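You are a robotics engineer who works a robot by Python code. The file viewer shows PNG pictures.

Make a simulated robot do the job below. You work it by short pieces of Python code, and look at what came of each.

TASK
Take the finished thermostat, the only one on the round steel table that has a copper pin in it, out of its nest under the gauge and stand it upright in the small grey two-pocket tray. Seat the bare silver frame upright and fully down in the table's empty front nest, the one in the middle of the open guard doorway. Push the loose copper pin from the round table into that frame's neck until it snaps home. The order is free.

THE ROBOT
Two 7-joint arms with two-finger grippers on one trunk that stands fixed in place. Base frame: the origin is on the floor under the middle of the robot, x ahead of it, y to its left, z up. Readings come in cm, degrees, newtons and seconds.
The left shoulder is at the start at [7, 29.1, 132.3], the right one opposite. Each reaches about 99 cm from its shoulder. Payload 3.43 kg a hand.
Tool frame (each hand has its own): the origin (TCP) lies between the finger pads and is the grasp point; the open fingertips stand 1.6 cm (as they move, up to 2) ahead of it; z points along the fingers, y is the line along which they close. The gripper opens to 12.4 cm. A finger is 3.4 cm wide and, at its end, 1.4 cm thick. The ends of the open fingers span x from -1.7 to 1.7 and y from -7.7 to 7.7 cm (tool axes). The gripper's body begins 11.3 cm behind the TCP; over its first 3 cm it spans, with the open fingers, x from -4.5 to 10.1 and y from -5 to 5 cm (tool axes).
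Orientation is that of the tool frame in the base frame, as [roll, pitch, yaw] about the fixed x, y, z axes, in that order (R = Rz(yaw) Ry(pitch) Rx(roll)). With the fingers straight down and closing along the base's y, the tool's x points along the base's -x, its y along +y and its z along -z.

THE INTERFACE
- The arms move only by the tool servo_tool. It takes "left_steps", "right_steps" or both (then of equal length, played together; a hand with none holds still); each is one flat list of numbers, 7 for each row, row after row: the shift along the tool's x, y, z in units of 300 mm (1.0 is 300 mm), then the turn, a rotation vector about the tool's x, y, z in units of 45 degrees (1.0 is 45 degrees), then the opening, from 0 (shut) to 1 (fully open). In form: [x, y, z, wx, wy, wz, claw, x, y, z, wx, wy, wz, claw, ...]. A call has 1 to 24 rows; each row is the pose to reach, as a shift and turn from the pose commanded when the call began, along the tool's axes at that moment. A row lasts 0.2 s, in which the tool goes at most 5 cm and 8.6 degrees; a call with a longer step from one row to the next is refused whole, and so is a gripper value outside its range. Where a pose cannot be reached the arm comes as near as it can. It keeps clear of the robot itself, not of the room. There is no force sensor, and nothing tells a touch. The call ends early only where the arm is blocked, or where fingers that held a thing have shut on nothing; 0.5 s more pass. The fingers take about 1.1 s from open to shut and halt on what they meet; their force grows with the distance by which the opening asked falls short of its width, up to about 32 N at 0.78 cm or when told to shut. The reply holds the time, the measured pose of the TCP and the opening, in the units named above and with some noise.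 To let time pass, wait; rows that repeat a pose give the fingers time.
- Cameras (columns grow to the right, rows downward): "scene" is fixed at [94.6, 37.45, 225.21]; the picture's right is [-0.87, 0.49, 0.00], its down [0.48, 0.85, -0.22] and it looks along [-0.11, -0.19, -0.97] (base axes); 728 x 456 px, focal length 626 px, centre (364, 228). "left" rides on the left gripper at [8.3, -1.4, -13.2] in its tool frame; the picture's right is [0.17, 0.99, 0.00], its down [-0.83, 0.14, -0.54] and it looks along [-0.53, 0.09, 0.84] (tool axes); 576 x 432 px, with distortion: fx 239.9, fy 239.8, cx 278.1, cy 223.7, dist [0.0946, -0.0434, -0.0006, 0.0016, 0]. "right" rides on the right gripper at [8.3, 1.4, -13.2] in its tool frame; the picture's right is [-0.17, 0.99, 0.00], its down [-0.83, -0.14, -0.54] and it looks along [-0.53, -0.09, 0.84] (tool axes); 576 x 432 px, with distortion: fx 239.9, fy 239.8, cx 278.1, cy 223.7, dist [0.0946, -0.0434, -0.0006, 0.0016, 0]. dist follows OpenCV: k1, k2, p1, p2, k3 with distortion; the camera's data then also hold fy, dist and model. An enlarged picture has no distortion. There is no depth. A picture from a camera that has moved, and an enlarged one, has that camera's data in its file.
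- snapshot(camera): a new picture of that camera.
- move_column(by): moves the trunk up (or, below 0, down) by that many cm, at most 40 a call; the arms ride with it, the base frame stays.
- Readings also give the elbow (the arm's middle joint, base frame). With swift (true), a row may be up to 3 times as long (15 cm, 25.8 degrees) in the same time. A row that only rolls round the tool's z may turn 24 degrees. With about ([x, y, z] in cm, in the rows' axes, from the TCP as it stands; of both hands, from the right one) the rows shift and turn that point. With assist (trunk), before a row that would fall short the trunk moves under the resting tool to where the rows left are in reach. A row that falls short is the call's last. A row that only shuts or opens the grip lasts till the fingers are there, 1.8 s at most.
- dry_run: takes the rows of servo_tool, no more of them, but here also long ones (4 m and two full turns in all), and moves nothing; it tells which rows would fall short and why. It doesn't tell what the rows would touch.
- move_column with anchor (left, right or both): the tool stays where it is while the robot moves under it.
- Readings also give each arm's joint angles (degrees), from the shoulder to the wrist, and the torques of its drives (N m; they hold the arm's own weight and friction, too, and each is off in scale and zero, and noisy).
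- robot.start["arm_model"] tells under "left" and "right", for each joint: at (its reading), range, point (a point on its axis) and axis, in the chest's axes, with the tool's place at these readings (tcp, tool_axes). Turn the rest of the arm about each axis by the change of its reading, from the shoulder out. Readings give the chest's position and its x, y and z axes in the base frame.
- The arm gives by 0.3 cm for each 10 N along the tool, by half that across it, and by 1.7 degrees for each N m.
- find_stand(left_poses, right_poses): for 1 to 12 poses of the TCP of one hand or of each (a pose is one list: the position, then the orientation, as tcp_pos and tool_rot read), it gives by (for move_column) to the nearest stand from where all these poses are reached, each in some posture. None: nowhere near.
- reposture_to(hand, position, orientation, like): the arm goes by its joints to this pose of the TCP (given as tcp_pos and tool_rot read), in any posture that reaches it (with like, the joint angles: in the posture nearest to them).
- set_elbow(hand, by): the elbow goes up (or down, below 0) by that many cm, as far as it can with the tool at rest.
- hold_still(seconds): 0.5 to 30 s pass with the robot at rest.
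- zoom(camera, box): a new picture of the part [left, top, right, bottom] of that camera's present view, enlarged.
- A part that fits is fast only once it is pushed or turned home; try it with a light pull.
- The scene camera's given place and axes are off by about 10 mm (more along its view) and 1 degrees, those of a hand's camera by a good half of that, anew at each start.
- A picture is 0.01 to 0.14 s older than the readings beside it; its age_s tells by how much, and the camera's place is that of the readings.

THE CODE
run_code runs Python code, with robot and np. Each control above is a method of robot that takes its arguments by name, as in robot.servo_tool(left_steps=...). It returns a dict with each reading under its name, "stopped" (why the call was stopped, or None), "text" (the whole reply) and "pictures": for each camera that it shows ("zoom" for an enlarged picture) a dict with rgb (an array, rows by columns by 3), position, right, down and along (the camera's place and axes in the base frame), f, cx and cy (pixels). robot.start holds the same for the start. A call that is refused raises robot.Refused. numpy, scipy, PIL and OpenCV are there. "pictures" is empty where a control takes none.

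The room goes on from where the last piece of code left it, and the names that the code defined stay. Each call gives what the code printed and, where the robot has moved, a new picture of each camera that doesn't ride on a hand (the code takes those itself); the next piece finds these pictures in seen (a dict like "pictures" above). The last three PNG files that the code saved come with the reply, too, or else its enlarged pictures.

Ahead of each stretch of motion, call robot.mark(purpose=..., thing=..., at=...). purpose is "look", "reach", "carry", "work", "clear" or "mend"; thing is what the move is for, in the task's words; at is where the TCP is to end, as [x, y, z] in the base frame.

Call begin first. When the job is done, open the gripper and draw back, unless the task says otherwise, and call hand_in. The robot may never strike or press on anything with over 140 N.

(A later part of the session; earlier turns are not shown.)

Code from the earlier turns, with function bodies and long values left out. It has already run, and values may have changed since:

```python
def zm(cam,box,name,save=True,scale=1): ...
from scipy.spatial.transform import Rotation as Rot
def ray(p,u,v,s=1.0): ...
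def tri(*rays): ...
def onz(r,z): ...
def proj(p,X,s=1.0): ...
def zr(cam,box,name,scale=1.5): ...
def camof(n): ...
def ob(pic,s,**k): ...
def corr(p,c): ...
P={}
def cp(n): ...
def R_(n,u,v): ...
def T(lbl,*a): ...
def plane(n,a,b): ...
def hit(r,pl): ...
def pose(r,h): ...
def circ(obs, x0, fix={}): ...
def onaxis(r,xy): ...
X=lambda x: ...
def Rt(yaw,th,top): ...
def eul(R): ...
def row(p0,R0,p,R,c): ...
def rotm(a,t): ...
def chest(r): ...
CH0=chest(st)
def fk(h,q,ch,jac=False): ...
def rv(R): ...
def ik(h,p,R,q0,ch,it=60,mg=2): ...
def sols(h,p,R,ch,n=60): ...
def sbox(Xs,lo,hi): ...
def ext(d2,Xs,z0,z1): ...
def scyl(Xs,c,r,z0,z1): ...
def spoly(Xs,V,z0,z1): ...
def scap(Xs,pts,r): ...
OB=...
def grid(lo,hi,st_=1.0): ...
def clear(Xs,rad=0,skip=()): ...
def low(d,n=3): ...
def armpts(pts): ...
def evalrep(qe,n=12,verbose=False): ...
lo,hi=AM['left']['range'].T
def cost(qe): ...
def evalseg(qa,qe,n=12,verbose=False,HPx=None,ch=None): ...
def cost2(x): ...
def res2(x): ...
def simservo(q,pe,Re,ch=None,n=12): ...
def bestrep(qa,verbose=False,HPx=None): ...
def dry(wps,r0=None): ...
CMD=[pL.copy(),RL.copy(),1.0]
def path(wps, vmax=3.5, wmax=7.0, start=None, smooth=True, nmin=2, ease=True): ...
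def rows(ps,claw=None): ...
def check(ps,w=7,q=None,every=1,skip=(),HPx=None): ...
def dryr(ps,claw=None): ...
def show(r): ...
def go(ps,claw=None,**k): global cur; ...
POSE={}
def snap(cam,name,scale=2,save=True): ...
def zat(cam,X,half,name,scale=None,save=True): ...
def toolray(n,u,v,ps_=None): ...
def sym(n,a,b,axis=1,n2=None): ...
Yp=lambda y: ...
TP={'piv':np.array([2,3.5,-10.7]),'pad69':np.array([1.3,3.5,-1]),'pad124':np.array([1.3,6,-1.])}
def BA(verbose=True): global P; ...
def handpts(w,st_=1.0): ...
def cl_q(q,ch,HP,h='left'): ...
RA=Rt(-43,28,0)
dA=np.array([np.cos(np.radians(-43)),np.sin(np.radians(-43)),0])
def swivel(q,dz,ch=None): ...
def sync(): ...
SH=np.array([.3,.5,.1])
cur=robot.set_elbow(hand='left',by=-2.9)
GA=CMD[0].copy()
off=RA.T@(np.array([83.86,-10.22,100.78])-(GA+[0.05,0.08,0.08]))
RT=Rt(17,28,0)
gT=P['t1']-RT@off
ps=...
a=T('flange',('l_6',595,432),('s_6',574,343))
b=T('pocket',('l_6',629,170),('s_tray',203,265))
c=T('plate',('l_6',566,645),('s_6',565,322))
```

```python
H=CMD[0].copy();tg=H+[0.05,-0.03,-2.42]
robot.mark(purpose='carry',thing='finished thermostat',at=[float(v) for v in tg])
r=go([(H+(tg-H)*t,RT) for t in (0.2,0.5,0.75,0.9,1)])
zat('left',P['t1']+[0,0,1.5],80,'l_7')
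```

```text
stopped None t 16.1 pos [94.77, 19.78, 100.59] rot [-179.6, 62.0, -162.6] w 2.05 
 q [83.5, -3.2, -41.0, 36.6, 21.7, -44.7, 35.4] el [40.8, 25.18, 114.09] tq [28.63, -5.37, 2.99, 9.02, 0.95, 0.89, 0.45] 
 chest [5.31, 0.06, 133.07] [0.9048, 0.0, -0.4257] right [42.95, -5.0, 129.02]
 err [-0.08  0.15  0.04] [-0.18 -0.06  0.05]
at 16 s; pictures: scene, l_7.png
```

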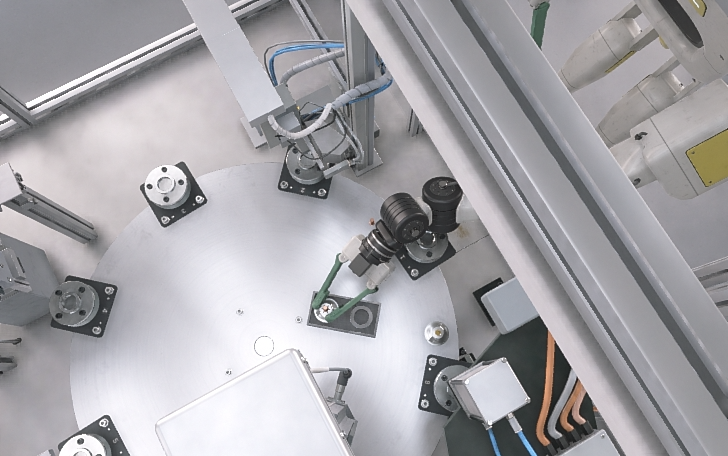

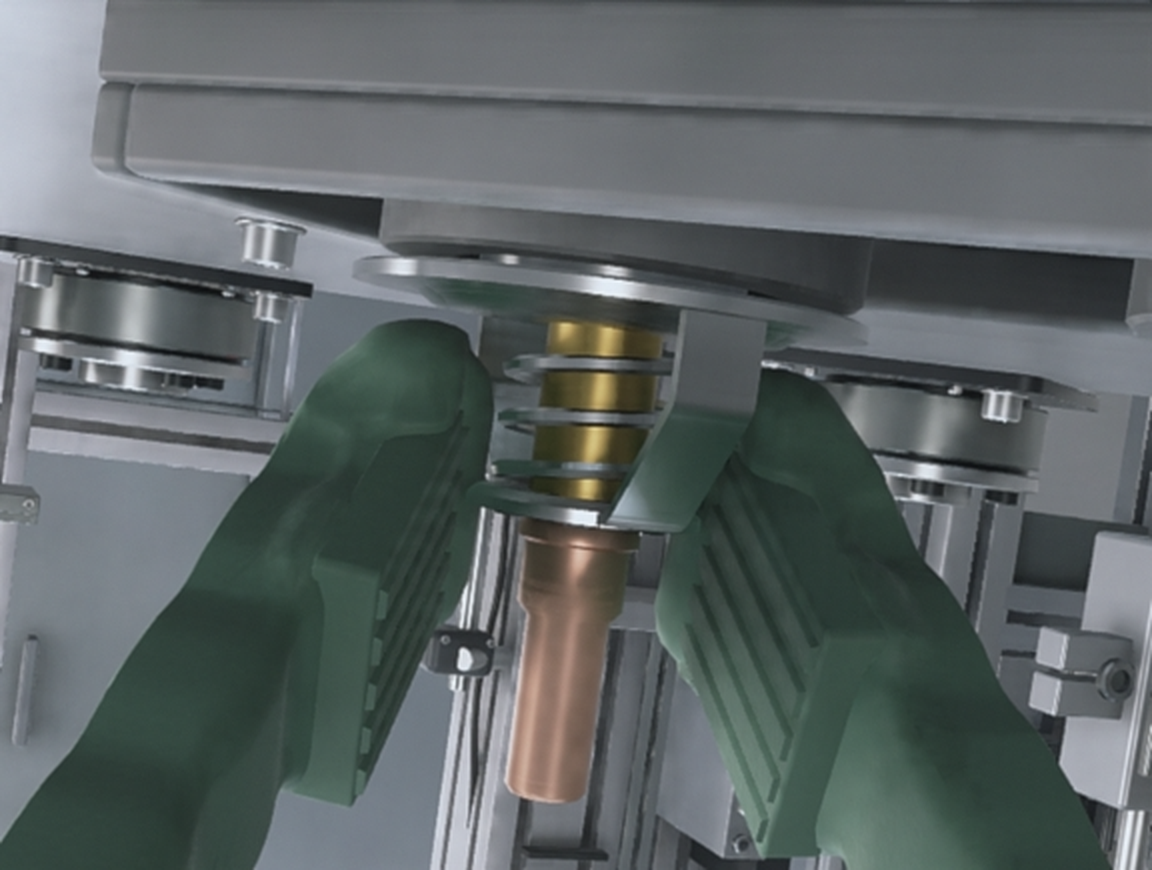

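```python
fr=P['frtop'].copy();fr[2]-=0.05
def armclear(q):
    pts=fk('left',q,CH0)[2];A=np.vstack([np.linspace(pts[i],pts[i+1],n) for i,n in [(3,12),(4,4)]])+SH
    return low(clear(A,np.r_[np.full(2,5.5),np.full(9,4.5),np.full(5,5.5)]),2)
dT=RT[:,2].copy();dT[2]=0;dT/=np.linalg.norm(dT)
for yaw in [20,28,35,42]:
  for th in [30,36,42,48]:
    RB=Rt(yaw,th,0);gB=fr-RB@np.array([0.3,0,0.6])
    ps=path([(CMD[0]-4*dT+[0,0,4.5],RT),([83,24,106],Rt(20,(28+th)/2,0)),(gB+[0,0,5],RB),(gB,RB)],smooth=False)
    q=np.array(cur['left_joint angles']);worst=[]
    for p,R in ps:
        q,e=ik('left',p,R,q,CH0,it=15,mg=1);worst.append(armclear(q)[0][1])
    print(yaw,th,q.round(),round(e,1),'el',fk('left',q,CH0)[2][3].round(),'arm',armclear(q),'worst',min(worst),'hand',low({k:v for k,v in clear(gB+handpts(4.6)@RB.T+SH).items() if k not in('frame',)},3))
snap('left','l_7full')
```

```text
20 30 [ 56.  23. -36.  94.  34. -67.  22.] 0.0 el [ 28.  42. 102.] arm [('jbox', -0.9), ('bpost', -0.4)] worst -2.2 hand [('bpost', 0.2), ('table', 1.3), ('jbox', 1.5)]
20 36 [ 56.  19. -29.  94.  30. -73.  17.] 0.0 el [ 29.  40. 102.] arm [('jbox', -2.4), ('bpost', -1.0)] worst -2.6 hand [('jbox', 0.1), ('bpost', 0.4), ('table', 1.3)]
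20 42 [ 58.  15. -24.  92.  27. -79.  13.] 0.0 el [ 30.  38. 102.] arm [('jbox', -3.1), ('cables', -1.7)] worst -3.1 hand [('jbox', 0.3), ('bpost', 0.6), ('table', 1.3)]
20 48 [ 60.  12. -19.  89.  25. -84.  11.] 0.0 el [ 31.  36. 103.] arm [('jbox', -3.6), ('cables', -2.2)] worst -3.6 hand [('jbox', -0.0), ('bpost', 1.1), ('table', 1.3)]
28 30 [ 65.  25. -53.  89.  50. -74.  25.] 0.0 el [ 32.  43. 106.] arm [('jbox', 1.4), ('bpost', 2.3)] worst 0.5 hand [('table', 1.3), ('bpost', 1.5), ('n1p', 1.6)]
28 36 [ 64.  23. -45.  89.  43. -79.  24.] 0.0 el [ 32.  42. 105.] arm [('jbox', 0.1), ('bpost', 1.6)] worst -0.2 hand [('table', 1.3), ('jbox', 1.6), ('bpost', 1.8)]
28 42 [ 64.  19. -37.  88.  37. -83.  21.] 0.0 el [ 32.  40. 105.] arm [('jbox', -0.7), ('cables', 0.5)] worst -1.1 hand [('jbox', 0.7), ('table', 1.3), ('bpost', 2.3)]
28 48 [ 65.  16. -31.  86.  33. -87.  19.] 0.0 el [ 33.  38. 105.] arm [('jbox', -1.4), ('cables', -0.4)] worst -2.1 hand [('jbox', 0.7), ('table', 1.3), ('n8', 2.5)]
35 30 [ 74.  25. -66.  83.  60. -82.  29.] 0.0 el [ 35.  43. 109.] arm [('handle', 2.7), ('jbox', 3.5)] worst 0.4 hand [('n1p', 0.7), ('table', 1.3), ('n1', 2.6)]
35 36 [ 71.  23. -57.  84.  51. -85.  29.] 0.0 el [ 35.  42. 108.] arm [('jbox', 2.2), ('handle', 3.3)] worst 0.1 hand [('table', 1.3), ('n1p', 2.3), ('n1', 2.6)]
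35 42 [ 70.  21. -47.  84.  44. -88.  27.] 0.0 el [ 34.  41. 107.] arm [('jbox', 1.2), ('cables', 2.5)] worst -1.1 hand [('table', 1.3), ('n8', 2.6), ('jbox', 2.7)]
35 48 [ 69.  18. -39.  82.  39. -91.  25.] 0.0 el [ 35.  39. 107.] arm [('jbox', 0.0), ('cables', 1.4)] worst -1.8 hand [('table', 1.3), ('jbox', 2.4), ('n8', 2.6)]
42 30 [ 80.  22. -77.  76.  67. -89.  32.] 0.0 el [ 38.  41. 112.] arm [('handle', 1.8), ('jbox', 4.3)] worst -0.5 hand [('n1', 0.5), ('n1p', 0.7), ('table', 1.3)]
42 36 [ 77.  22. -66.  78.  57. -91.  34.] 0.0 el [ 37.  41. 111.] arm [('handle', 2.1), ('jbox', 2.9)] worst -0.5 hand [('n1', 0.5), ('table', 1.3), ('n1p', 2.3)]
42 42 [ 75.  20. -56.  79.  49. -93.  33.] 0.0 el [ 37.  40. 110.] arm [('jbox', 1.5), ('cross', 2.6)] worst -1.3 hand [('n1', 1.2), ('table', 1.3), ('n8', 2.9)]
42 48 [ 74.  18. -47.  78.  43. -95.  31.] 0.0 el [ 37.  39. 109.] arm [('jbox', 0.1), ('cross', 1.6)] worst -1.8 hand [('table', 1.3), ('n1', 2.7), ('n8', 2.8)]
at 16 s; pictures: l_7full.png
```

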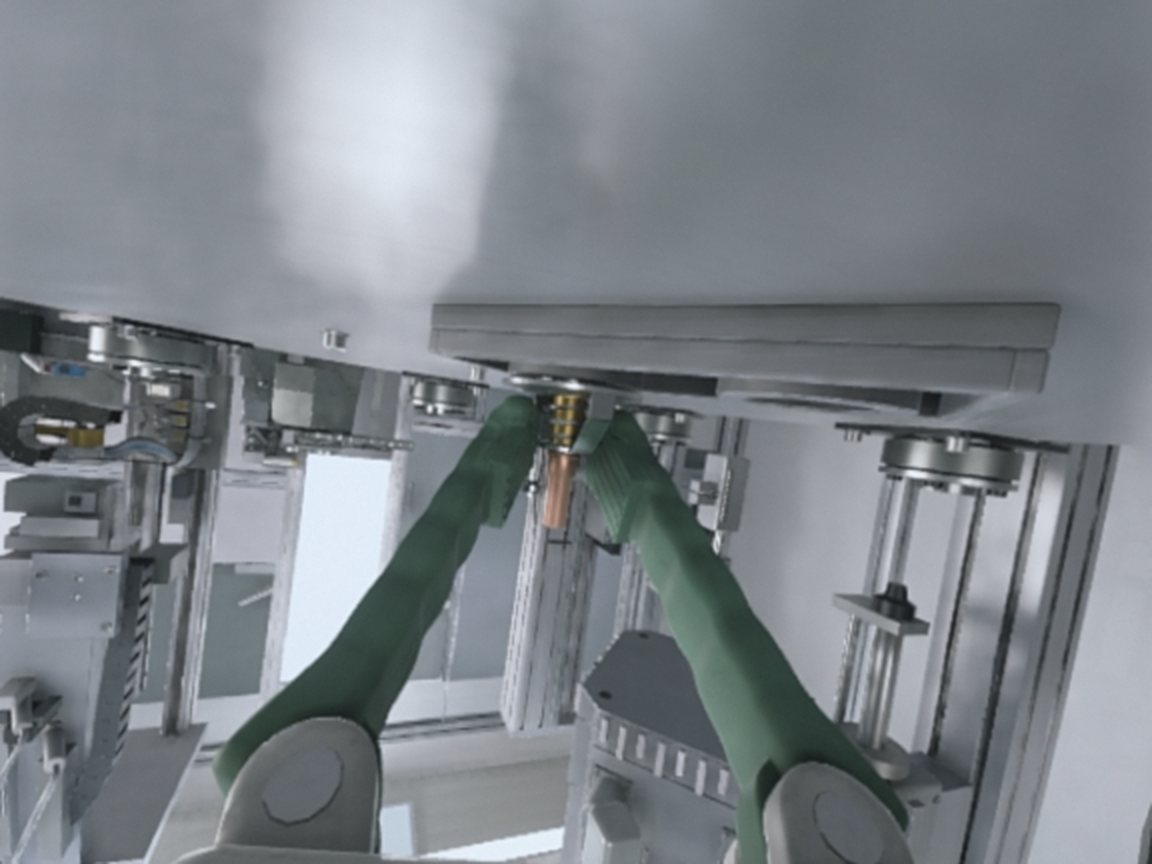

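```python
def armclear(q,ch=CH0):
    pts=fk('left',q,ch)[2];A=np.vstack([np.linspace(pts[i],pts[i+1],n) for i,n in [(3,12),(4,4)]])+SH
    rad=np.r_[np.full(2,5.5),np.full(9,4.5),np.full(5,5.5)]
    return low({k:float((OB[k][0](A,*OB[k][1:])-rad).min()) for k in ['jbox','bpost','cables','cross','handle','door']},2)
def manifold(p,R,q,ch):
    q,e=ik('left',p,R,q,ch,it=100,mg=3)
    if e>0.1:return []
    out=[q]
    for sg in(1,-1):
        qq=q.copy();last=None
        for _ in range(40):
            n=np.linalg.svd(fk('left',qq,ch,True)[3])[2][-1]
            n=n*(sg*np.sign(n[6]) if last is None else np.sign(n@last));last=n
            qn=qq+5*n
            if (qn<lo+3).any() or (qn>hi-3).any():break
            qq,e=ik('left',p,R,qn,ch,mg=3);out.append(qq)
    return out
for dz,dx in [(0,0),(8,-1.5),(-12,2)]:
  ch=(CH0[0]+[dx,0,dz],CH0[1])
  for yaw,th in [(30,27),(35,27),(35,32),(40,32),(40,38),(46,42),(55,45)]:
    RB=Rt(yaw,th,0);gB=fr-RB@np.array([0.3,0,0.6])
    M=manifold(gB+[0,0,1.5],RB,[70,20,-50,84,50,-80,27],ch)
    if not M: continue
    b=max(M,key=lambda q:armclear(q,ch)[0][1]);pts=fk('left',b,ch)[2]
    print(dz,yaw,th,b.round(),'el',pts[3].round(),'j5',pts[4].round(),'j6',pts[5].round(),armclear(b,ch),low({k:v for k,v in clear(gB+handpts(4.6)@RB.T+SH).items() if k not in('frame',)},2))
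```

```text
0 30 27 [ 71.  27. -63.  89.  57. -77.  27.] el [ 34.  44. 108.] j5 [ 53.  24. 107.] j6 [ 59.  24. 112.] [('jbox', 2.2), ('bpost', 3.2)] [('n1p', 0.7), ('table', 1.4)]
0 35 27 [ 73.  21. -64.  81.  75. -77.  12.] el [ 35.  40. 108.] j5 [ 55.  20. 106.] j6 [ 60.  22. 112.] [('jbox', 3.7), ('handle', 4.0)] [('n1p', -0.1), ('table', 1.4)]
0 35 32 [ 73.  22. -62.  83.  67. -83.  17.] el [ 36.  41. 109.] j5 [ 55.  22. 108.] j6 [ 61.  23. 114.] [('jbox', 2.8), ('handle', 3.1)] [('n1p', 1.2), ('table', 1.3)]
0 40 32 [ 78.  19. -69.  76.  79. -87.  13.] el [ 38.  39. 111.] j5 [ 57.  20. 108.] j6 [ 62.  21. 114.] [('handle', 2.9), ('jbox', 4.1)] [('n1', 1.1), ('n1p', 1.2)]
0 40 38 [ 77.  16. -60.  74.  81. -88.   4.] el [ 38.  37. 110.] j5 [ 59.  19. 110.] j6 [ 63.  22. 116.] [('jbox', 3.3), ('handle', 4.2)] [('n1', 1.2), ('table', 1.3)]
0 46 42 [ 82.  16. -65.  69.  78. -97.  12.] el [ 39.  37. 113.] j5 [ 61.  19. 111.] j6 [ 65.  21. 118.] [('jbox', 1.3), ('cross', 3.2)] [('n1', 0.9), ('table', 1.3)]
0 55 45 [  87.   12.  -68.   58.   80. -104.   16.] el [ 41.  34. 115.] j5 [ 64.  18. 112.] j6 [ 68.  20. 119.] [('jbox', 0.6), ('cables', 2.0)] [('table', 1.3), ('n1r', 1.6)]
8 30 27 [ 62.  20. -54.  77.  49. -62.  30.] el [ 30.  40. 112.] j5 [ 52.  24. 109.] j6 [ 59.  24. 112.] [('jbox', 2.2), ('bpost', 3.2)] [('n1p', 0.7), ('table', 1.4)]
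8 35 27 [ 67.  19. -61.  73.  55. -68.  34.] el [ 32.  39. 113.] j5 [ 53.  22. 108.] j6 [ 60.  22. 112.] [('jbox', 3.7), ('bpost', 4.9)] [('n1p', -0.1), ('table', 1.4)]
8 35 32 [ 66.  18. -54.  74.  50. -70.  31.] el [ 31.  39. 113.] j5 [ 54.  22. 110.] j6 [ 61.  23. 114.] [('jbox', 2.8), ('cables', 4.2)] [('n1p', 1.2), ('table', 1.3)]
8 40 32 [ 69.  16. -58.  69.  57. -73.  31.] el [ 33.  37. 114.] j5 [ 55.  21. 110.] j6 [ 62.  21. 114.] [('jbox', 4.2), ('cables', 5.6)] [('n1', 1.1), ('n1p', 1.2)]
8 40 38 [ 68.  14. -50.  69.  52. -76.  28.] el [ 33.  36. 114.] j5 [ 56.  21. 112.] j6 [ 63.  22. 116.] [('jbox', 3.3), ('cables', 4.3)] [('n1', 1.2), ('table', 1.3)]
8 46 42 [ 71.   7. -43.  60.  64. -75.  15.] el [ 35.  31. 115.] j5 [ 59.  18. 114.] j6 [ 65.  21. 118.] [('jbox', 4.5), ('cables', 5.1)] [('n1', 0.9), ('table', 1.3)]
8 55 45 [ 76.  -3. -33.  44.  72. -68.   9.] el [ 37.  25. 118.] j5 [ 63.  15. 116.] j6 [ 68.  20. 119.] [('jbox', 6.6), ('cables', 6.8)] [('table', 1.3), ('n1r', 1.6)]
-12 30 27 [ 83.  36. -65. 103.  35. -95.  46.] el [ 38.  50. 104.] j5 [ 54.  28. 107.] j6 [ 59.  24. 112.] [('handle', 0.7), ('bpost', 0.8)] [('n1p', 0.7), ('table', 1.4)]
-12 35 27 [ 84.  35. -62. 102.  15. -98.  65.] el [ 38.  49. 104.] j5 [ 55.  28. 109.] j6 [ 60.  22. 112.] [('handle', 0.1), ('bpost', 0.2)] [('n1p', -0.1), ('table', 1.4)]
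-12 35 32 [  83.   32.  -60.  100.   31. -101.   47.] el [ 39.  47. 103.] j5 [ 56.  26. 109.] j6 [ 61.  23. 114.] [('bpost', 0.8), ('handle', 0.9)] [('n1p', 1.2), ('table', 1.3)]
-12 40 32 [  84.   31.  -58.   98.   18. -104.   61.] el [ 39.  47. 104.] j5 [ 57.  26. 110.] j6 [ 62.  21. 114.] [('bpost', 0.3), ('handle', 0.3)] [('n1', 1.1), ('n1p', 1.2)]
-12 40 38 [  84.   28.  -57.   95.   33. -107.   44.] el [ 40.  45. 104.] j5 [ 58.  25. 111.] j6 [ 63.  22. 116.] [('bpost', 0.2), ('handle', 0.3)] [('n1', 1.2), ('table', 1.3)]
-12 46 42 [  87.   26.  -57.   89.   35. -112.   45.] el [ 42.  43. 105.] j5 [ 60.  24. 112.] j6 [ 65.  21. 118.] [('bpost', -0.3), ('handle', -0.3)] [('n1', 0.9), ('table', 1.3)]
at 16 s; pictures: none, as the robot has not moved
```

```python
def cl_q(q,ch,HP,h='left'):
    tp,TR,pts=fk(h,q,ch);A=np.vstack([np.linspace(pts[i],pts[i+1],n) for i,n in [(2,8),(3,12),(4,4)]]);Xs=np.vstack([tp+HP@TR.T,A])+SH
    return clear(Xs,np.r_[np.zeros(len(HP)),np.full(10,5.5),np.full(9,4.5),np.full(5,5.5)])
OB['tray']=(scap,[[90.1,24.9,94.5],[95.6,20.3,94.5]],3.4);OB['th']=(scyl,[95.55,20.35],1.2,96,102.8)
RB=Rt(37,31,0);dB=np.array([np.cos(np.radians(37)),np.sin(np.radians(37)),0]);gB=fr-RB@np.array([0.3,0,0.6]);print(gB)
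ps=path([(CMD[0]-3.5*dT+[0,0,3.5],RT),([85,22,105],Rt(27,29,0)),([78.3,32,104.3],RB),(gB+[0,0,3.6],RB)],vmax=2.8,wmax=6)
q=check(ps,4.6);check([(gB,RB)],4.6,q)
sv=dict(cur);cur=dict(cur);cur['chest position']=list(CH0[0]+[-1,0,7]);print('trunk +7');q=check(ps[2:],4.6,ik('left',*ps[2],cur['left_joint angles'],chest(cur))[0]);check([(gB,RB)],4.6,q);cur=sv
```

```text
[77.55 34.47 99.75]
0 [ 94.1  19.2 101.6] [ 82.  -2. -42.  43.  23. -48.  33.] 0.0 el [ 41.  26. 113.] wr [ 73.  13. 113.] [('th', 0.8), ('tray', 1.4), ('n1', 1.7)]
1 [ 92.2  18.6 103.5] [ 80.   0. -43.  52.  26. -55.  31.] 0.0 el [ 40.  27. 112.] wr [ 71.  12. 115.] [('th', 1.3), ('n1', 1.3), ('n1r', 3.1)]
2 [ 89.8  19.  104.7] [ 78.   2. -46.  60.  32. -61.  28.] 0.0 el [ 39.  28. 111.] wr [ 69.  12. 116.] [('n1', 2.1), ('n1r', 2.6), ('th', 3.0)]
3 [ 87.4  20.2 105. ] [ 78.   5. -52.  64.  40. -68.  27.] 0.0 el [ 39.  30. 111.] wr [ 67.  12. 117.] [('n1r', 2.3), ('n1', 2.4), ('th', 4.3)]
4 [ 85.1  21.9 105. ] [ 79.   7. -57.  68.  48. -74.  26.] 0.0 el [ 39.  31. 111.] wr [ 66.  12. 117.] [('n1r', 1.9), ('n1', 2.5), ('n1p', 5.6)]
5 [ 83.1  23.8 105. ] [ 80.  10. -63.  71.  56. -80.  25.] 0.0 el [ 39.  33. 111.] wr [ 65.  13. 117.] [('n1r', 2.1), ('n1', 2.7), ('jbox', 5.3)]
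6 [ 81.4  25.9 105.1] [ 82.  14. -68.  73.  62. -85.  25.] 0.0 el [ 40.  35. 112.] wr [ 64.  14. 117.] [('n1r', 2.3), ('n1', 2.9), ('jbox', 4.2)]
7 [ 79.9  28.3 105. ] [ 84.  17. -73.  76.  66. -90.  25.] 0.0 el [ 40.  38. 113.] wr [ 63.  16. 117.] [('n1r', 2.4), ('n1', 3.0), ('handle', 3.0)]
8 [ 78.8  30.7 104.6] [ 84.  21. -75.  79.  68. -92.  25.] 0.0 el [ 39.  40. 114.] wr [ 62.  18. 117.] [('handle', 1.4), ('n1r', 2.2), ('jbox', 2.2)]
9 [ 77.9  33.2 103.9] [ 82.  24. -73.  82.  69. -91.  24.] 0.0 el [ 38.  42. 113.] wr [ 61.  21. 116.] [('handle', 1.0), ('n1', 2.1), ('frame', 2.1)]
10 [ 77.6  34.5 103.4] [ 80.  25. -71.  83.  68. -89.  24.] 0.0 el [ 37.  43. 112.] wr [ 61.  22. 116.] [('handle', 1.0), ('frame', 1.7), ('jbox', 2.3)]
0 [77.6 34.5 99.8] [ 74.  23. -66.  81.  66. -83.  24.] 0.0 el [ 36.  41. 109.] wr [ 61.  22. 112.] [('frame', -0.2), ('n1p', 0.9), ('table', 1.3)]
trunk +7
0 [ 89.8  19.  104.7] [ 77.  -1. -45.  48.  30. -50.  33.] 0.0 el [ 38.  26. 117.] wr [ 69.  12. 116.] [('n1', 2.1), ('n1r', 2.6), ('th', 3.0)]
1 [ 87.4  20.2 105. ] [ 75.   1. -49.  54.  37. -56.  31.] 0.0 el [ 37.  27. 116.] wr [ 67.  12. 117.] [('n1r', 2.3), ('n1', 2.4), ('th', 4.3)]
2 [ 85.1  21.9 105. ] [ 74.   3. -52.  58.  45. -62.  29.] 0.0 el [ 36.  29. 115.] wr [ 66.  12. 117.] [('n1r', 1.9), ('n1', 2.5), ('n1p', 5.6)]
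3 [ 83.1  23.8 105. ] [ 74.   5. -55.  61.  52. -66.  27.] 0.0 el [ 36.  30. 115.] wr [ 65.  13. 117.] [('n1r', 2.1), ('n1', 2.7), ('n1p', 5.8)]
4 [ 81.4  25.9 105.1] [ 74.   8. -58.  65.  57. -71.  25.] 0.0 el [ 36.  32. 115.] wr [ 64.  14. 117.] [('n1r', 2.3), ('n1', 2.9), ('frame', 4.7)]
5 [ 79.9  28.3 105. ] [ 73.  10. -60.  68.  62. -74.  23.] 0.0 el [ 36.  33. 115.] wr [ 63.  16. 117.] [('n1r', 2.4), ('n1', 3.0), ('frame', 3.3)]
6 [ 78.8  30.7 104.6] [ 72.  13. -60.  71.  64. -75.  22.] 0.0 el [ 35.  35. 114.] wr [ 62.  18. 117.] [('n1r', 2.2), ('n1', 2.7), ('frame', 2.9)]
7 [ 77.9  33.2 103.9] [ 70.  16. -58.  74.  63. -75.  22.] 0.0 el [ 34.  37. 114.] wr [ 61.  21. 116.] [('n1', 2.1), ('frame', 2.1), ('jbox', 3.3)]
8 [ 77.6  34.5 103.4] [ 69.  18. -57.  75.  62. -74.  22.] 0.0 el [ 33.  38. 113.] wr [ 61.  22. 116.] [('frame', 1.7), ('n1', 2.5), ('jbox', 3.0)]
0 [77.6 34.5 99.8] [ 65.  16. -54.  71.  58. -68.  26.] 0.0 el [ 32.  37. 112.] wr [ 61.  22. 112.] [('frame', -0.2), ('n1p', 0.9), ('table', 1.3)]
at 16 s; pictures: none, as the robot has not moved
```

```python
for pitch in [25,20,15]:
    ch=(CH0[0]+[-1,0,7],Rot.from_euler('y',pitch,degrees=True).as_matrix());p_,R__,_=fk('right',cur['right_joint angles'],CH0);print(ik('right',p_,R__,cur['right_joint angles'],ch,mg=0))
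H=CMD[0].copy();wp=np.array([86,21,105.0])
robot.mark(purpose='clear',thing='finished thermostat',at=[float(v) for v in wp])
ps=[(H,RT)]+path([(H-3.2*dT+[0,0,3.2],RT),(wp,Rt(25,29,0))],vmax=2.5,wmax=6)
check(ps,4.7)
r=go(ps,0.38)
zat('left',P['t1']+[0,0,1.5],60,'l_8');snap('left','l_8full');zat('scene',P['t1'],35,'s_8')
```

```text
(array([ 162.14,    9.58, -108.32,  109.62,  -63.84,   40.21, -167.99]), np.float64(0.0150963102443025))
(array([ 157.68,    9.4 , -109.19,  109.96,  -62.55,   40.31, -167.45]), np.float64(0.00022044828986200383))
(array([ 153.19,    9.23, -110.02,  110.28,  -61.34,   40.36, -166.93]), np.float64(0.0005172131621241724))
0 [ 94.8  19.6 100.5] [ 83.  -3. -41.  37.  22. -45.  35.] 0.0 el [ 41.  25. 114.] wr [ 74.  13. 112.] [('tray', 0.7), ('n1p', 1.1), ('th', 1.1)]
1 [ 94.2  19.3 101.4] [ 82.  -2. -42.  41.  23. -48.  34.] 0.0 el [ 41.  26. 113.] wr [ 73.  13. 113.] [('th', 0.9), ('tray', 1.3), ('n1', 1.6)]
2 [ 92.8  18.8 103. ] [ 80.  -0. -43.  49.  25. -53.  31.] 0.0 el [ 40.  27. 112.] wr [ 72.  13. 114.] [('th', 1.0), ('n1', 1.2), ('tray', 2.7)]
3 [ 91.   18.8 104.2] [ 79.   1. -45.  56.  29. -58.  29.] 0.0 el [ 39.  28. 111.] wr [ 70.  12. 116.] [('n1', 1.7), ('th', 2.3), ('n1r', 2.7)]
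4 [ 88.9  19.5 104.7] [ 78.   3. -48.  61.  35. -63.  28.] 0.0 el [ 39.  29. 111.] wr [ 69.  12. 116.] [('n1', 2.2), ('n1r', 2.5), ('th', 3.3)]
5 [ 87.   20.5 104.9] [ 78.   5. -52.  65.  42. -69.  27.] 0.0 el [ 39.  30. 111.] wr [ 67.  12. 117.] [('n1r', 2.2), ('n1', 2.4), ('th', 4.4)]
6 [ 86.  21. 105.] [ 78.   6. -55.  66.  45. -71.  27.] 0.0 el [ 39.  31. 111.] wr [ 67.  12. 117.] [('n1r', 2.1), ('n1', 2.5), ('th', 5.0)]
stopped None t 18.4 pos [85.82, 21.1, 104.96] rot [-179.8, 61.0, -154.9] w 4.75 
 q [78.5, 6.8, -54.9, 66.9, 43.3, -71.6, 28.3] el [39.22, 30.9, 110.71] tq [28.3, -3.98, 6.12, 7.38, 0.89, 1.09, 0.51] 
 chest [5.35, 0.06, 133.03] [0.9045, 0.0, -0.4264] right [42.98, -4.99, 129.0]
 err [-0.18  0.1  -0.04] [-0.09 -0.04 -0.07]
at 18 s; pictures: scene, l_8.png, l_8full.png, s_8.png
```

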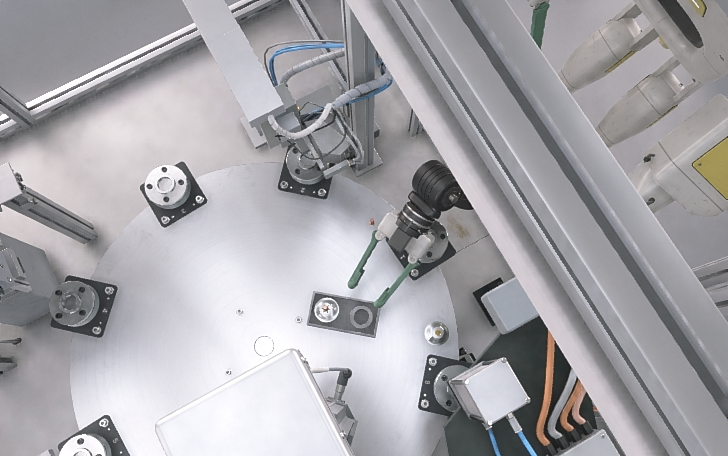

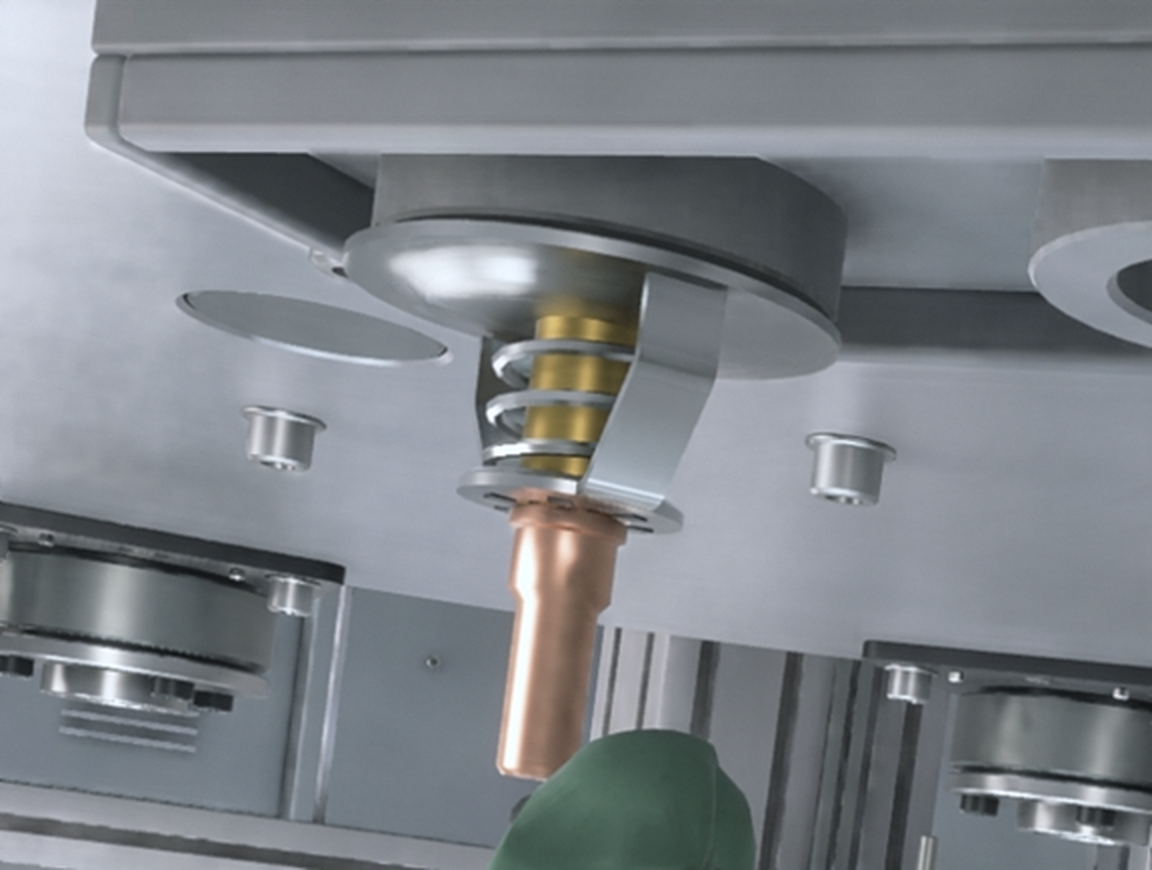

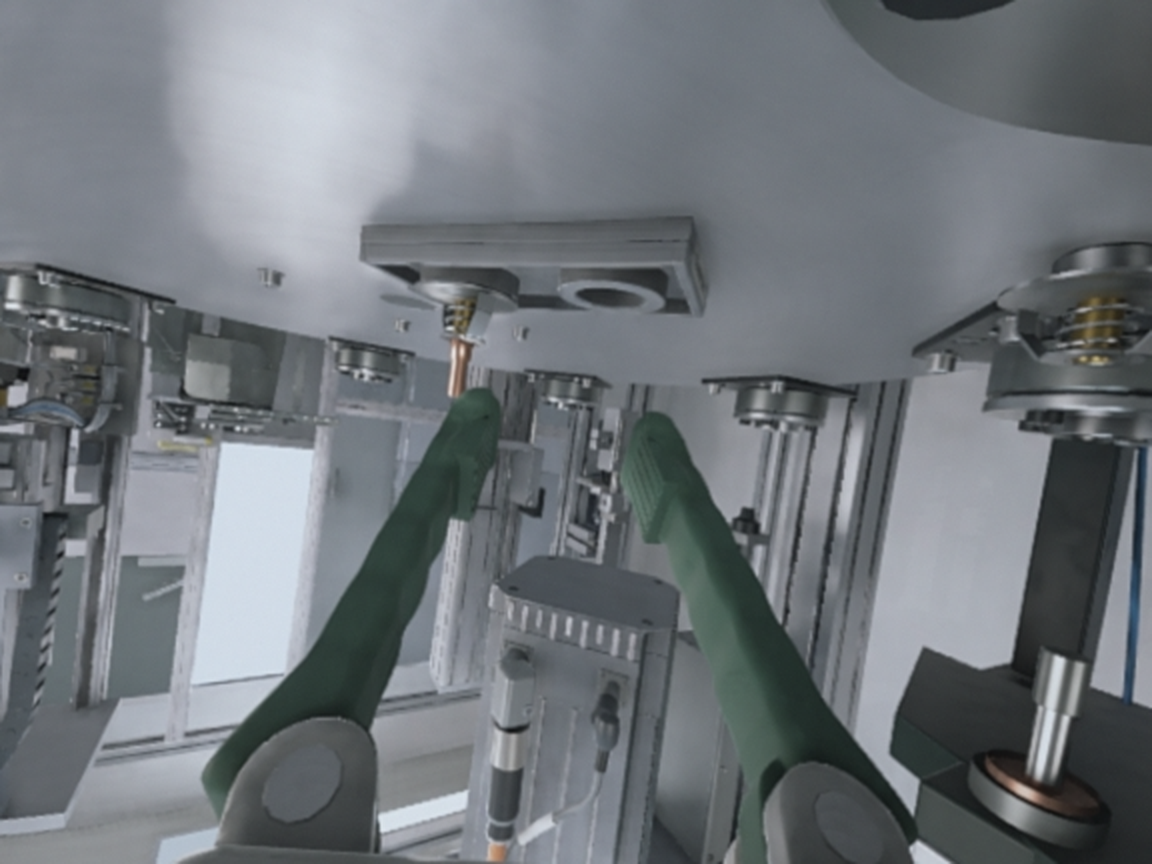

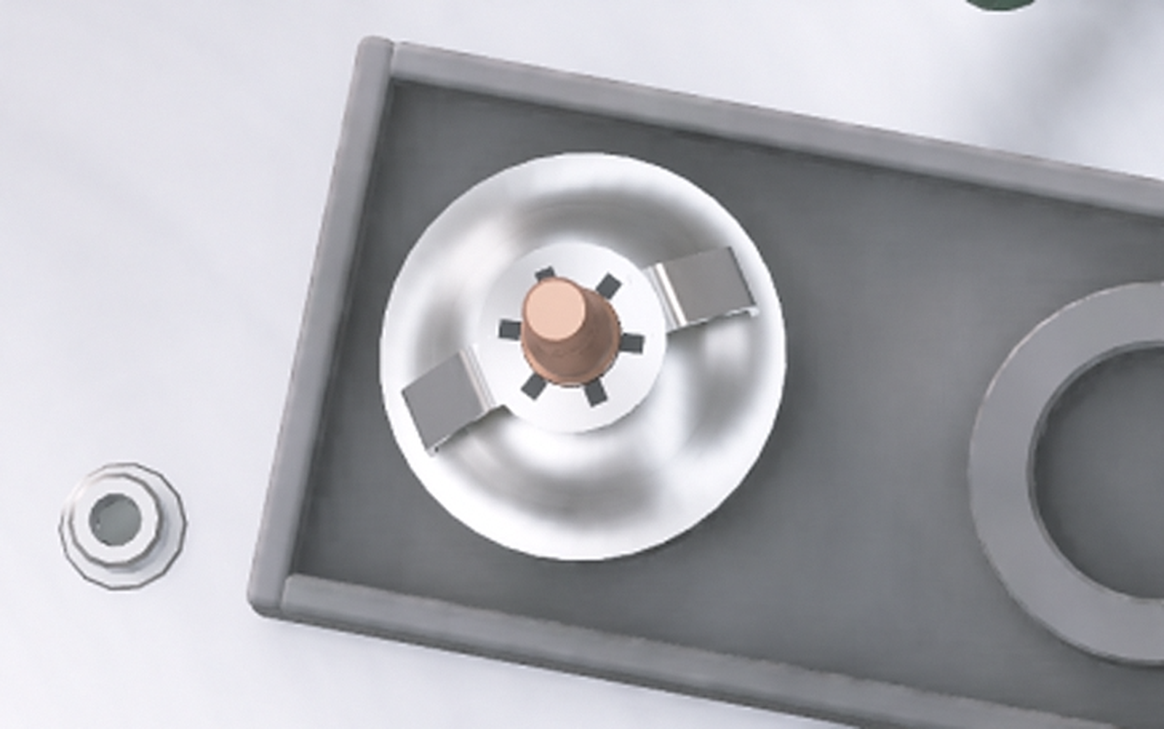

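```python
robot.mark(purpose='reach',thing='bare silver frame',at=[float(v) for v in gB])
cur=robot.move_column(by=7,anchor='both');show(cur);print(cur['trunk travel left (down, up)']);sync()
RB=Rt(38,32,0);dB=np.array([np.cos(np.radians(38)),np.sin(np.radians(38)),0]);gB=fr-RB@np.array([0.3,0,0.65]);print(gB)
ps=path([([80.5,28.5,105],Rt(34,31,0)),(gB+[0,0,3.4],RB)],vmax=2.6,wmax=6)
q=check(ps,4.7);check([(gB,RB)],4.7,q);print(dryr(ps+[(gB,RB)]))
```

```text
stopped None t 20.2 pos [85.91, 21.27, 104.77] rot [-179.8, 60.8, -154.9] w 4.75 
 q [67.6, 0.8, -50.7, 48.7, 34.2, -56.6, 37.4] el [35.52, 26.97, 118.05] tq [29.1, -4.12, 4.4, 8.55, 1.23, 1.0, 0.43] 
 chest [1.93, -0.01, 140.75] [0.9616, 0.0, -0.2744] right [43.0, -5.18, 128.9]
[-54.7, 4.4]
[77.53 34.44 99.79]
0 [ 85.2  22.1 104.9] [ 67.   2. -51.  51.  36. -58.  37.] 0.0 el [ 35.  28. 118.] wr [ 66.  13. 117.] [('n1r', 1.9), ('n1', 2.5), ('th', 5.5)]
1 [ 83.8  23.9 105.1] [ 66.   4. -52.  55.  39. -62.  35.] 0.0 el [ 35.  29. 117.] wr [ 65.  14. 117.] [('n1r', 2.3), ('n1', 2.9), ('n1p', 6.0)]
2 [ 82.4  25.7 105.2] [ 65.   6. -54.  59.  43. -66.  34.] 0.0 el [ 34.  31. 117.] wr [ 64.  15. 118.] [('n1r', 2.5), ('n1', 3.1), ('frame', 5.2)]
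3 [ 81.1  27.6 105.1] [ 65.   9. -55.  62.  46. -69.  33.] 0.0 el [ 34.  32. 116.] wr [ 63.  16. 118.] [('n1r', 2.6), ('n1', 3.1), ('frame', 3.7)]
4 [ 79.9  29.5 104.8] [ 64.  11. -56.  64.  49. -71.  32.] 0.0 el [ 33.  34. 116.] wr [ 63.  18. 117.] [('n1r', 2.3), ('n1', 2.9), ('frame', 3.1)]
5 [ 78.9  31.5 104.2] [ 63.  13. -56.  66.  50. -72.  32.] 0.0 el [ 33.  35. 115.] wr [ 62.  19. 117.] [('n1r', 2.3), ('n1', 2.5), ('frame', 2.5)]
6 [ 78.   33.5 103.6] [ 61.  15. -55.  68.  51. -72.  32.] 0.0 el [ 32.  36. 115.] wr [ 61.  21. 116.] [('frame', 1.8), ('n1', 2.1), ('n1r', 3.4)]
7 [ 77.5  34.4 103.2] [ 61.  16. -55.  69.  51. -72.  32.] 0.0 el [ 32.  37. 115.] wr [ 61.  22. 116.] [('frame', 1.5), ('n1', 2.4), ('jbox', 3.2)]
0 [77.5 34.4 99.8] [ 58.  14. -53.  65.  48. -67.  34.] 0.0 el [ 31.  36. 113.] wr [ 61.  22. 113.] [('frame', -0.2), ('n1p', 1.2), ('table', 1.4)]
every row is in reach
at 20 s; pictures: scene
```

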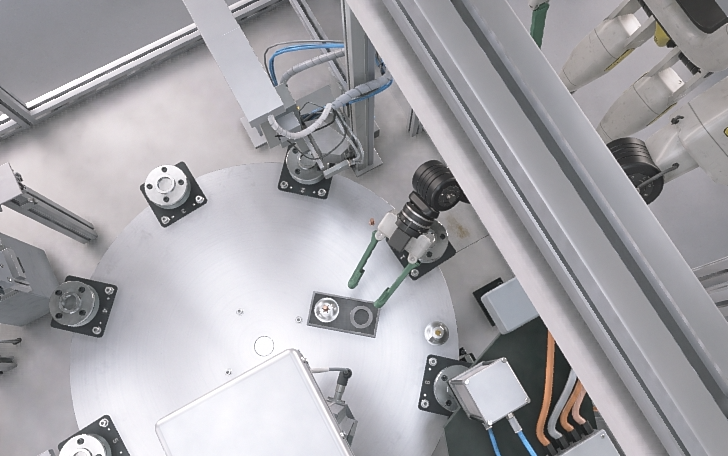

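```python
robot.mark(purpose='reach',thing='bare silver frame',at=[float(v) for v in gB])
r=go(ps)
zat('left',fr+[0,0,1],85,'l_9');zat('scene',[70,29,103],70,'s_9');snap('right','r_9')
```

```text
stopped None t 22.3 pos [77.5, 34.43, 103.46] rot [-179.9, 58.5, -141.9] w 4.75 
 q [60.9, 16.2, -55.8, 69.5, 52.2, -72.5, 31.3] el [31.68, 37.1, 114.67] tq [25.2, -0.57, 6.95, 6.95, 0.84, 1.26, 0.45] 
 chest [1.93, -0.01, 140.72] [0.9614, 0.0, -0.2751] right [42.98, -5.17, 128.95]
 err [-0.03 -0.01  0.27] [ 0.27 -0.43  0.01]
at 22 s; pictures: scene, l_9.png, s_9.png, r_9.png
```

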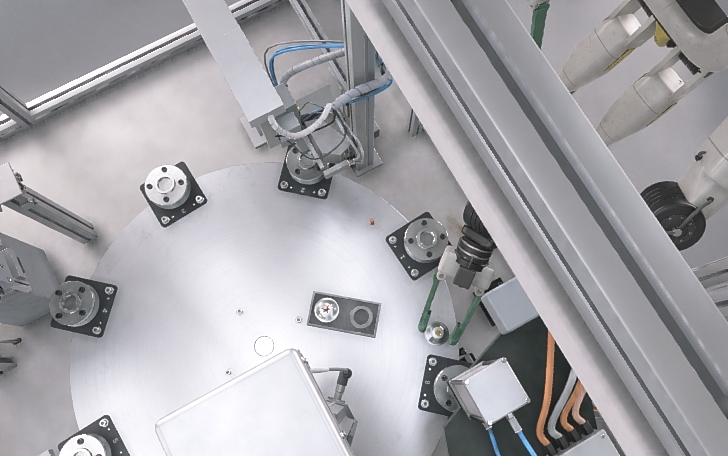

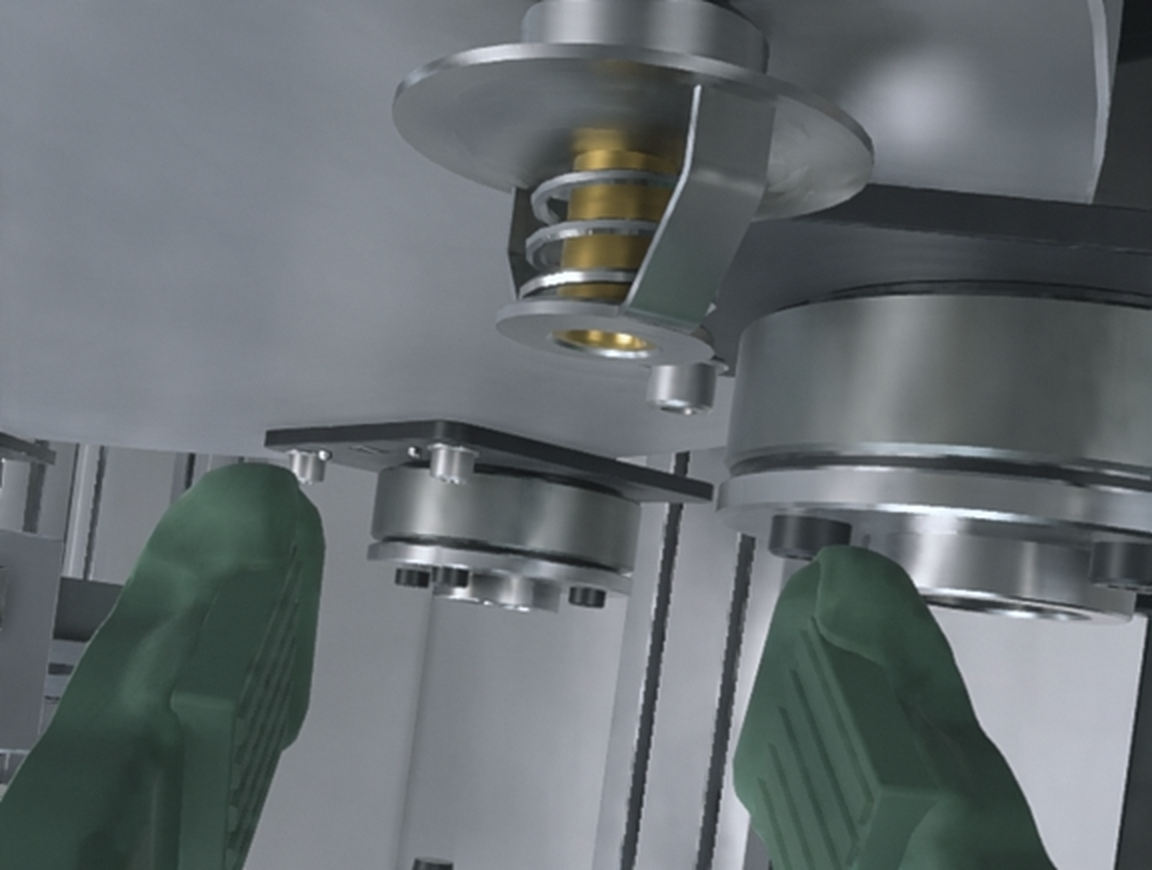

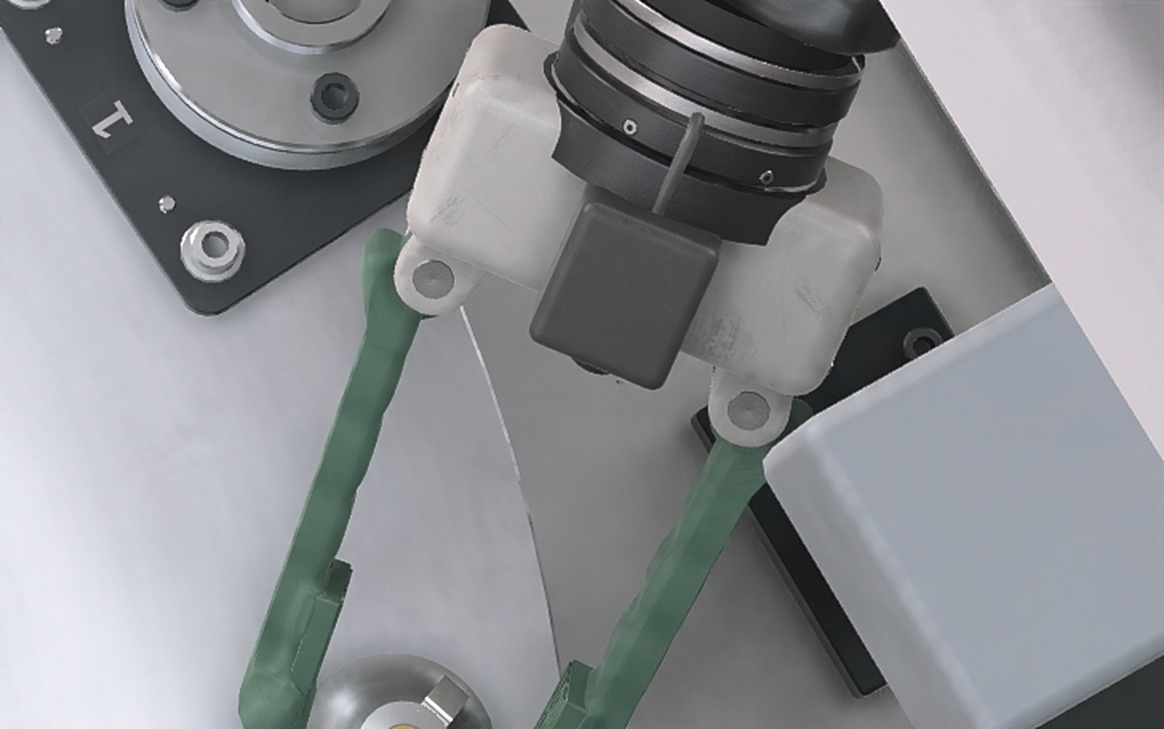

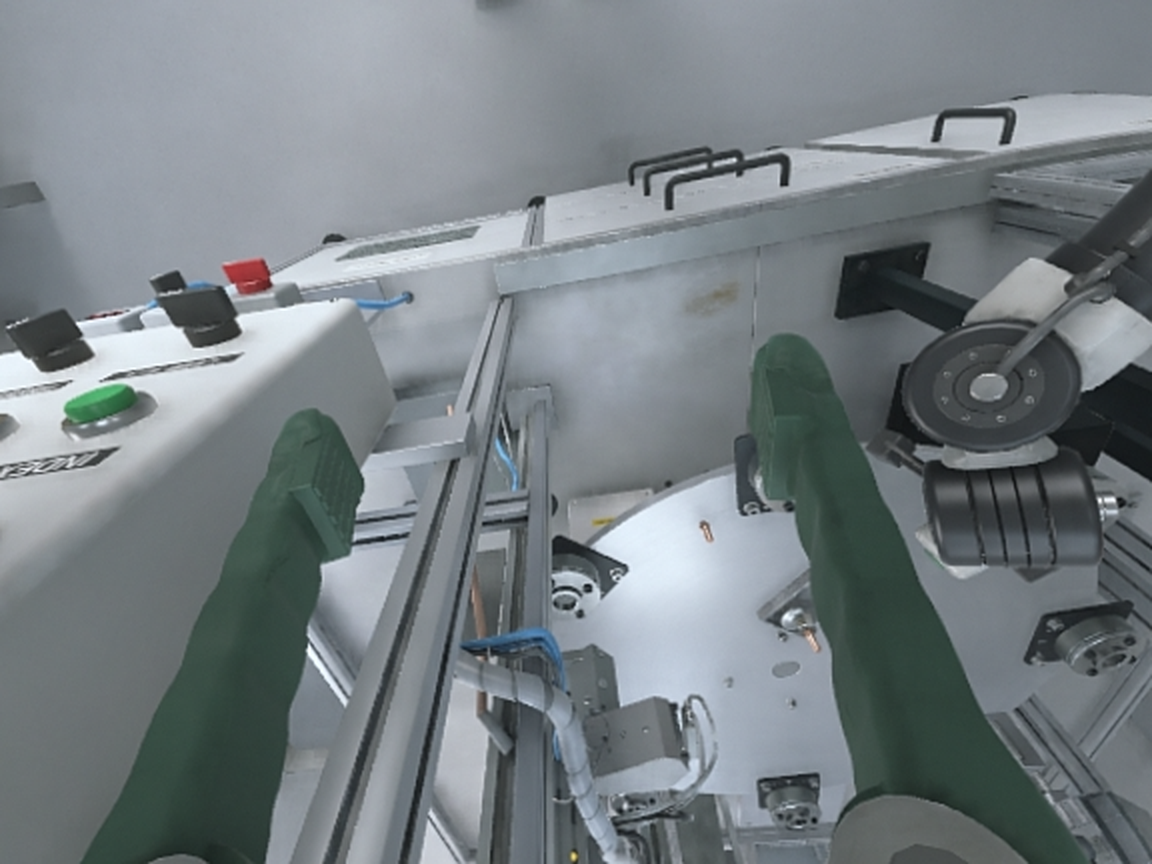

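```python
sync()
f9=T('plate',('l_9',603,340),('s_tray',917,408))
p,R=POSE['l_9'];print('in tool',R.T@(f9-p))
o,d=toolray('l_6',566,645);print('held plate ray at tool z=0.65',o+d*(0.65-o[2])/d[2])
for uv,sy in [((433,279),-1),((749,411),1)]: print(uv,proj(cp('s_9'),p+R@(TP['pivb']*[-1,sy,1]),1.6))
RB=CMD[1].copy();gB=f9-[0,0,0.05]-RB@np.array([0.33,0.0,0.62]);print(gB,gB-CMD[0])
if np.linalg.norm((gB-CMD[0])[:2])<0.5:
    H=CMD[0].copy();robot.mark(purpose='reach',thing='bare silver frame',at=[float(v) for v in gB])
    r=go([(H+(gB-H)*t,RB) for t in (0.2,0.55,0.85,1)])
    zat('left',fr,75,'l_10');zat('scene',fr,35,'s_10')
```

```text
plate [77.79 34.74 99.21] [0.05 0.05]
in tool [3.4  0.07 2.58]
held plate ray at tool z=0.65 [ 0.38 -0.16  0.65]
(433, 279) [[438.19 290.43]]
(749, 411) [[754.64 422.15]]
[77.51 34.52 99.77] [ 0.01  0.09 -3.69]
stopped None t 23.6 pos [77.47, 34.25, 99.72] rot [-179.9, 58.1, -141.9] w 4.75 
 q [58.2, 14.1, -53.2, 65.0, 49.0, -67.1, 34.1] el [30.89, 36.17, 113.2] tq [25.17, -0.85, 5.95, 7.8, 0.99, 1.02, 0.39] 
 chest [1.92, -0.03, 140.72] [0.9615, 0.0, -0.2749] right [43.11, -5.1, 129.0]
 err [-0.04 -0.27 -0.05] [-0.25  0.31 -0.  ]
at 24 s; pictures: scene, l_10.png, s_10.png
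```

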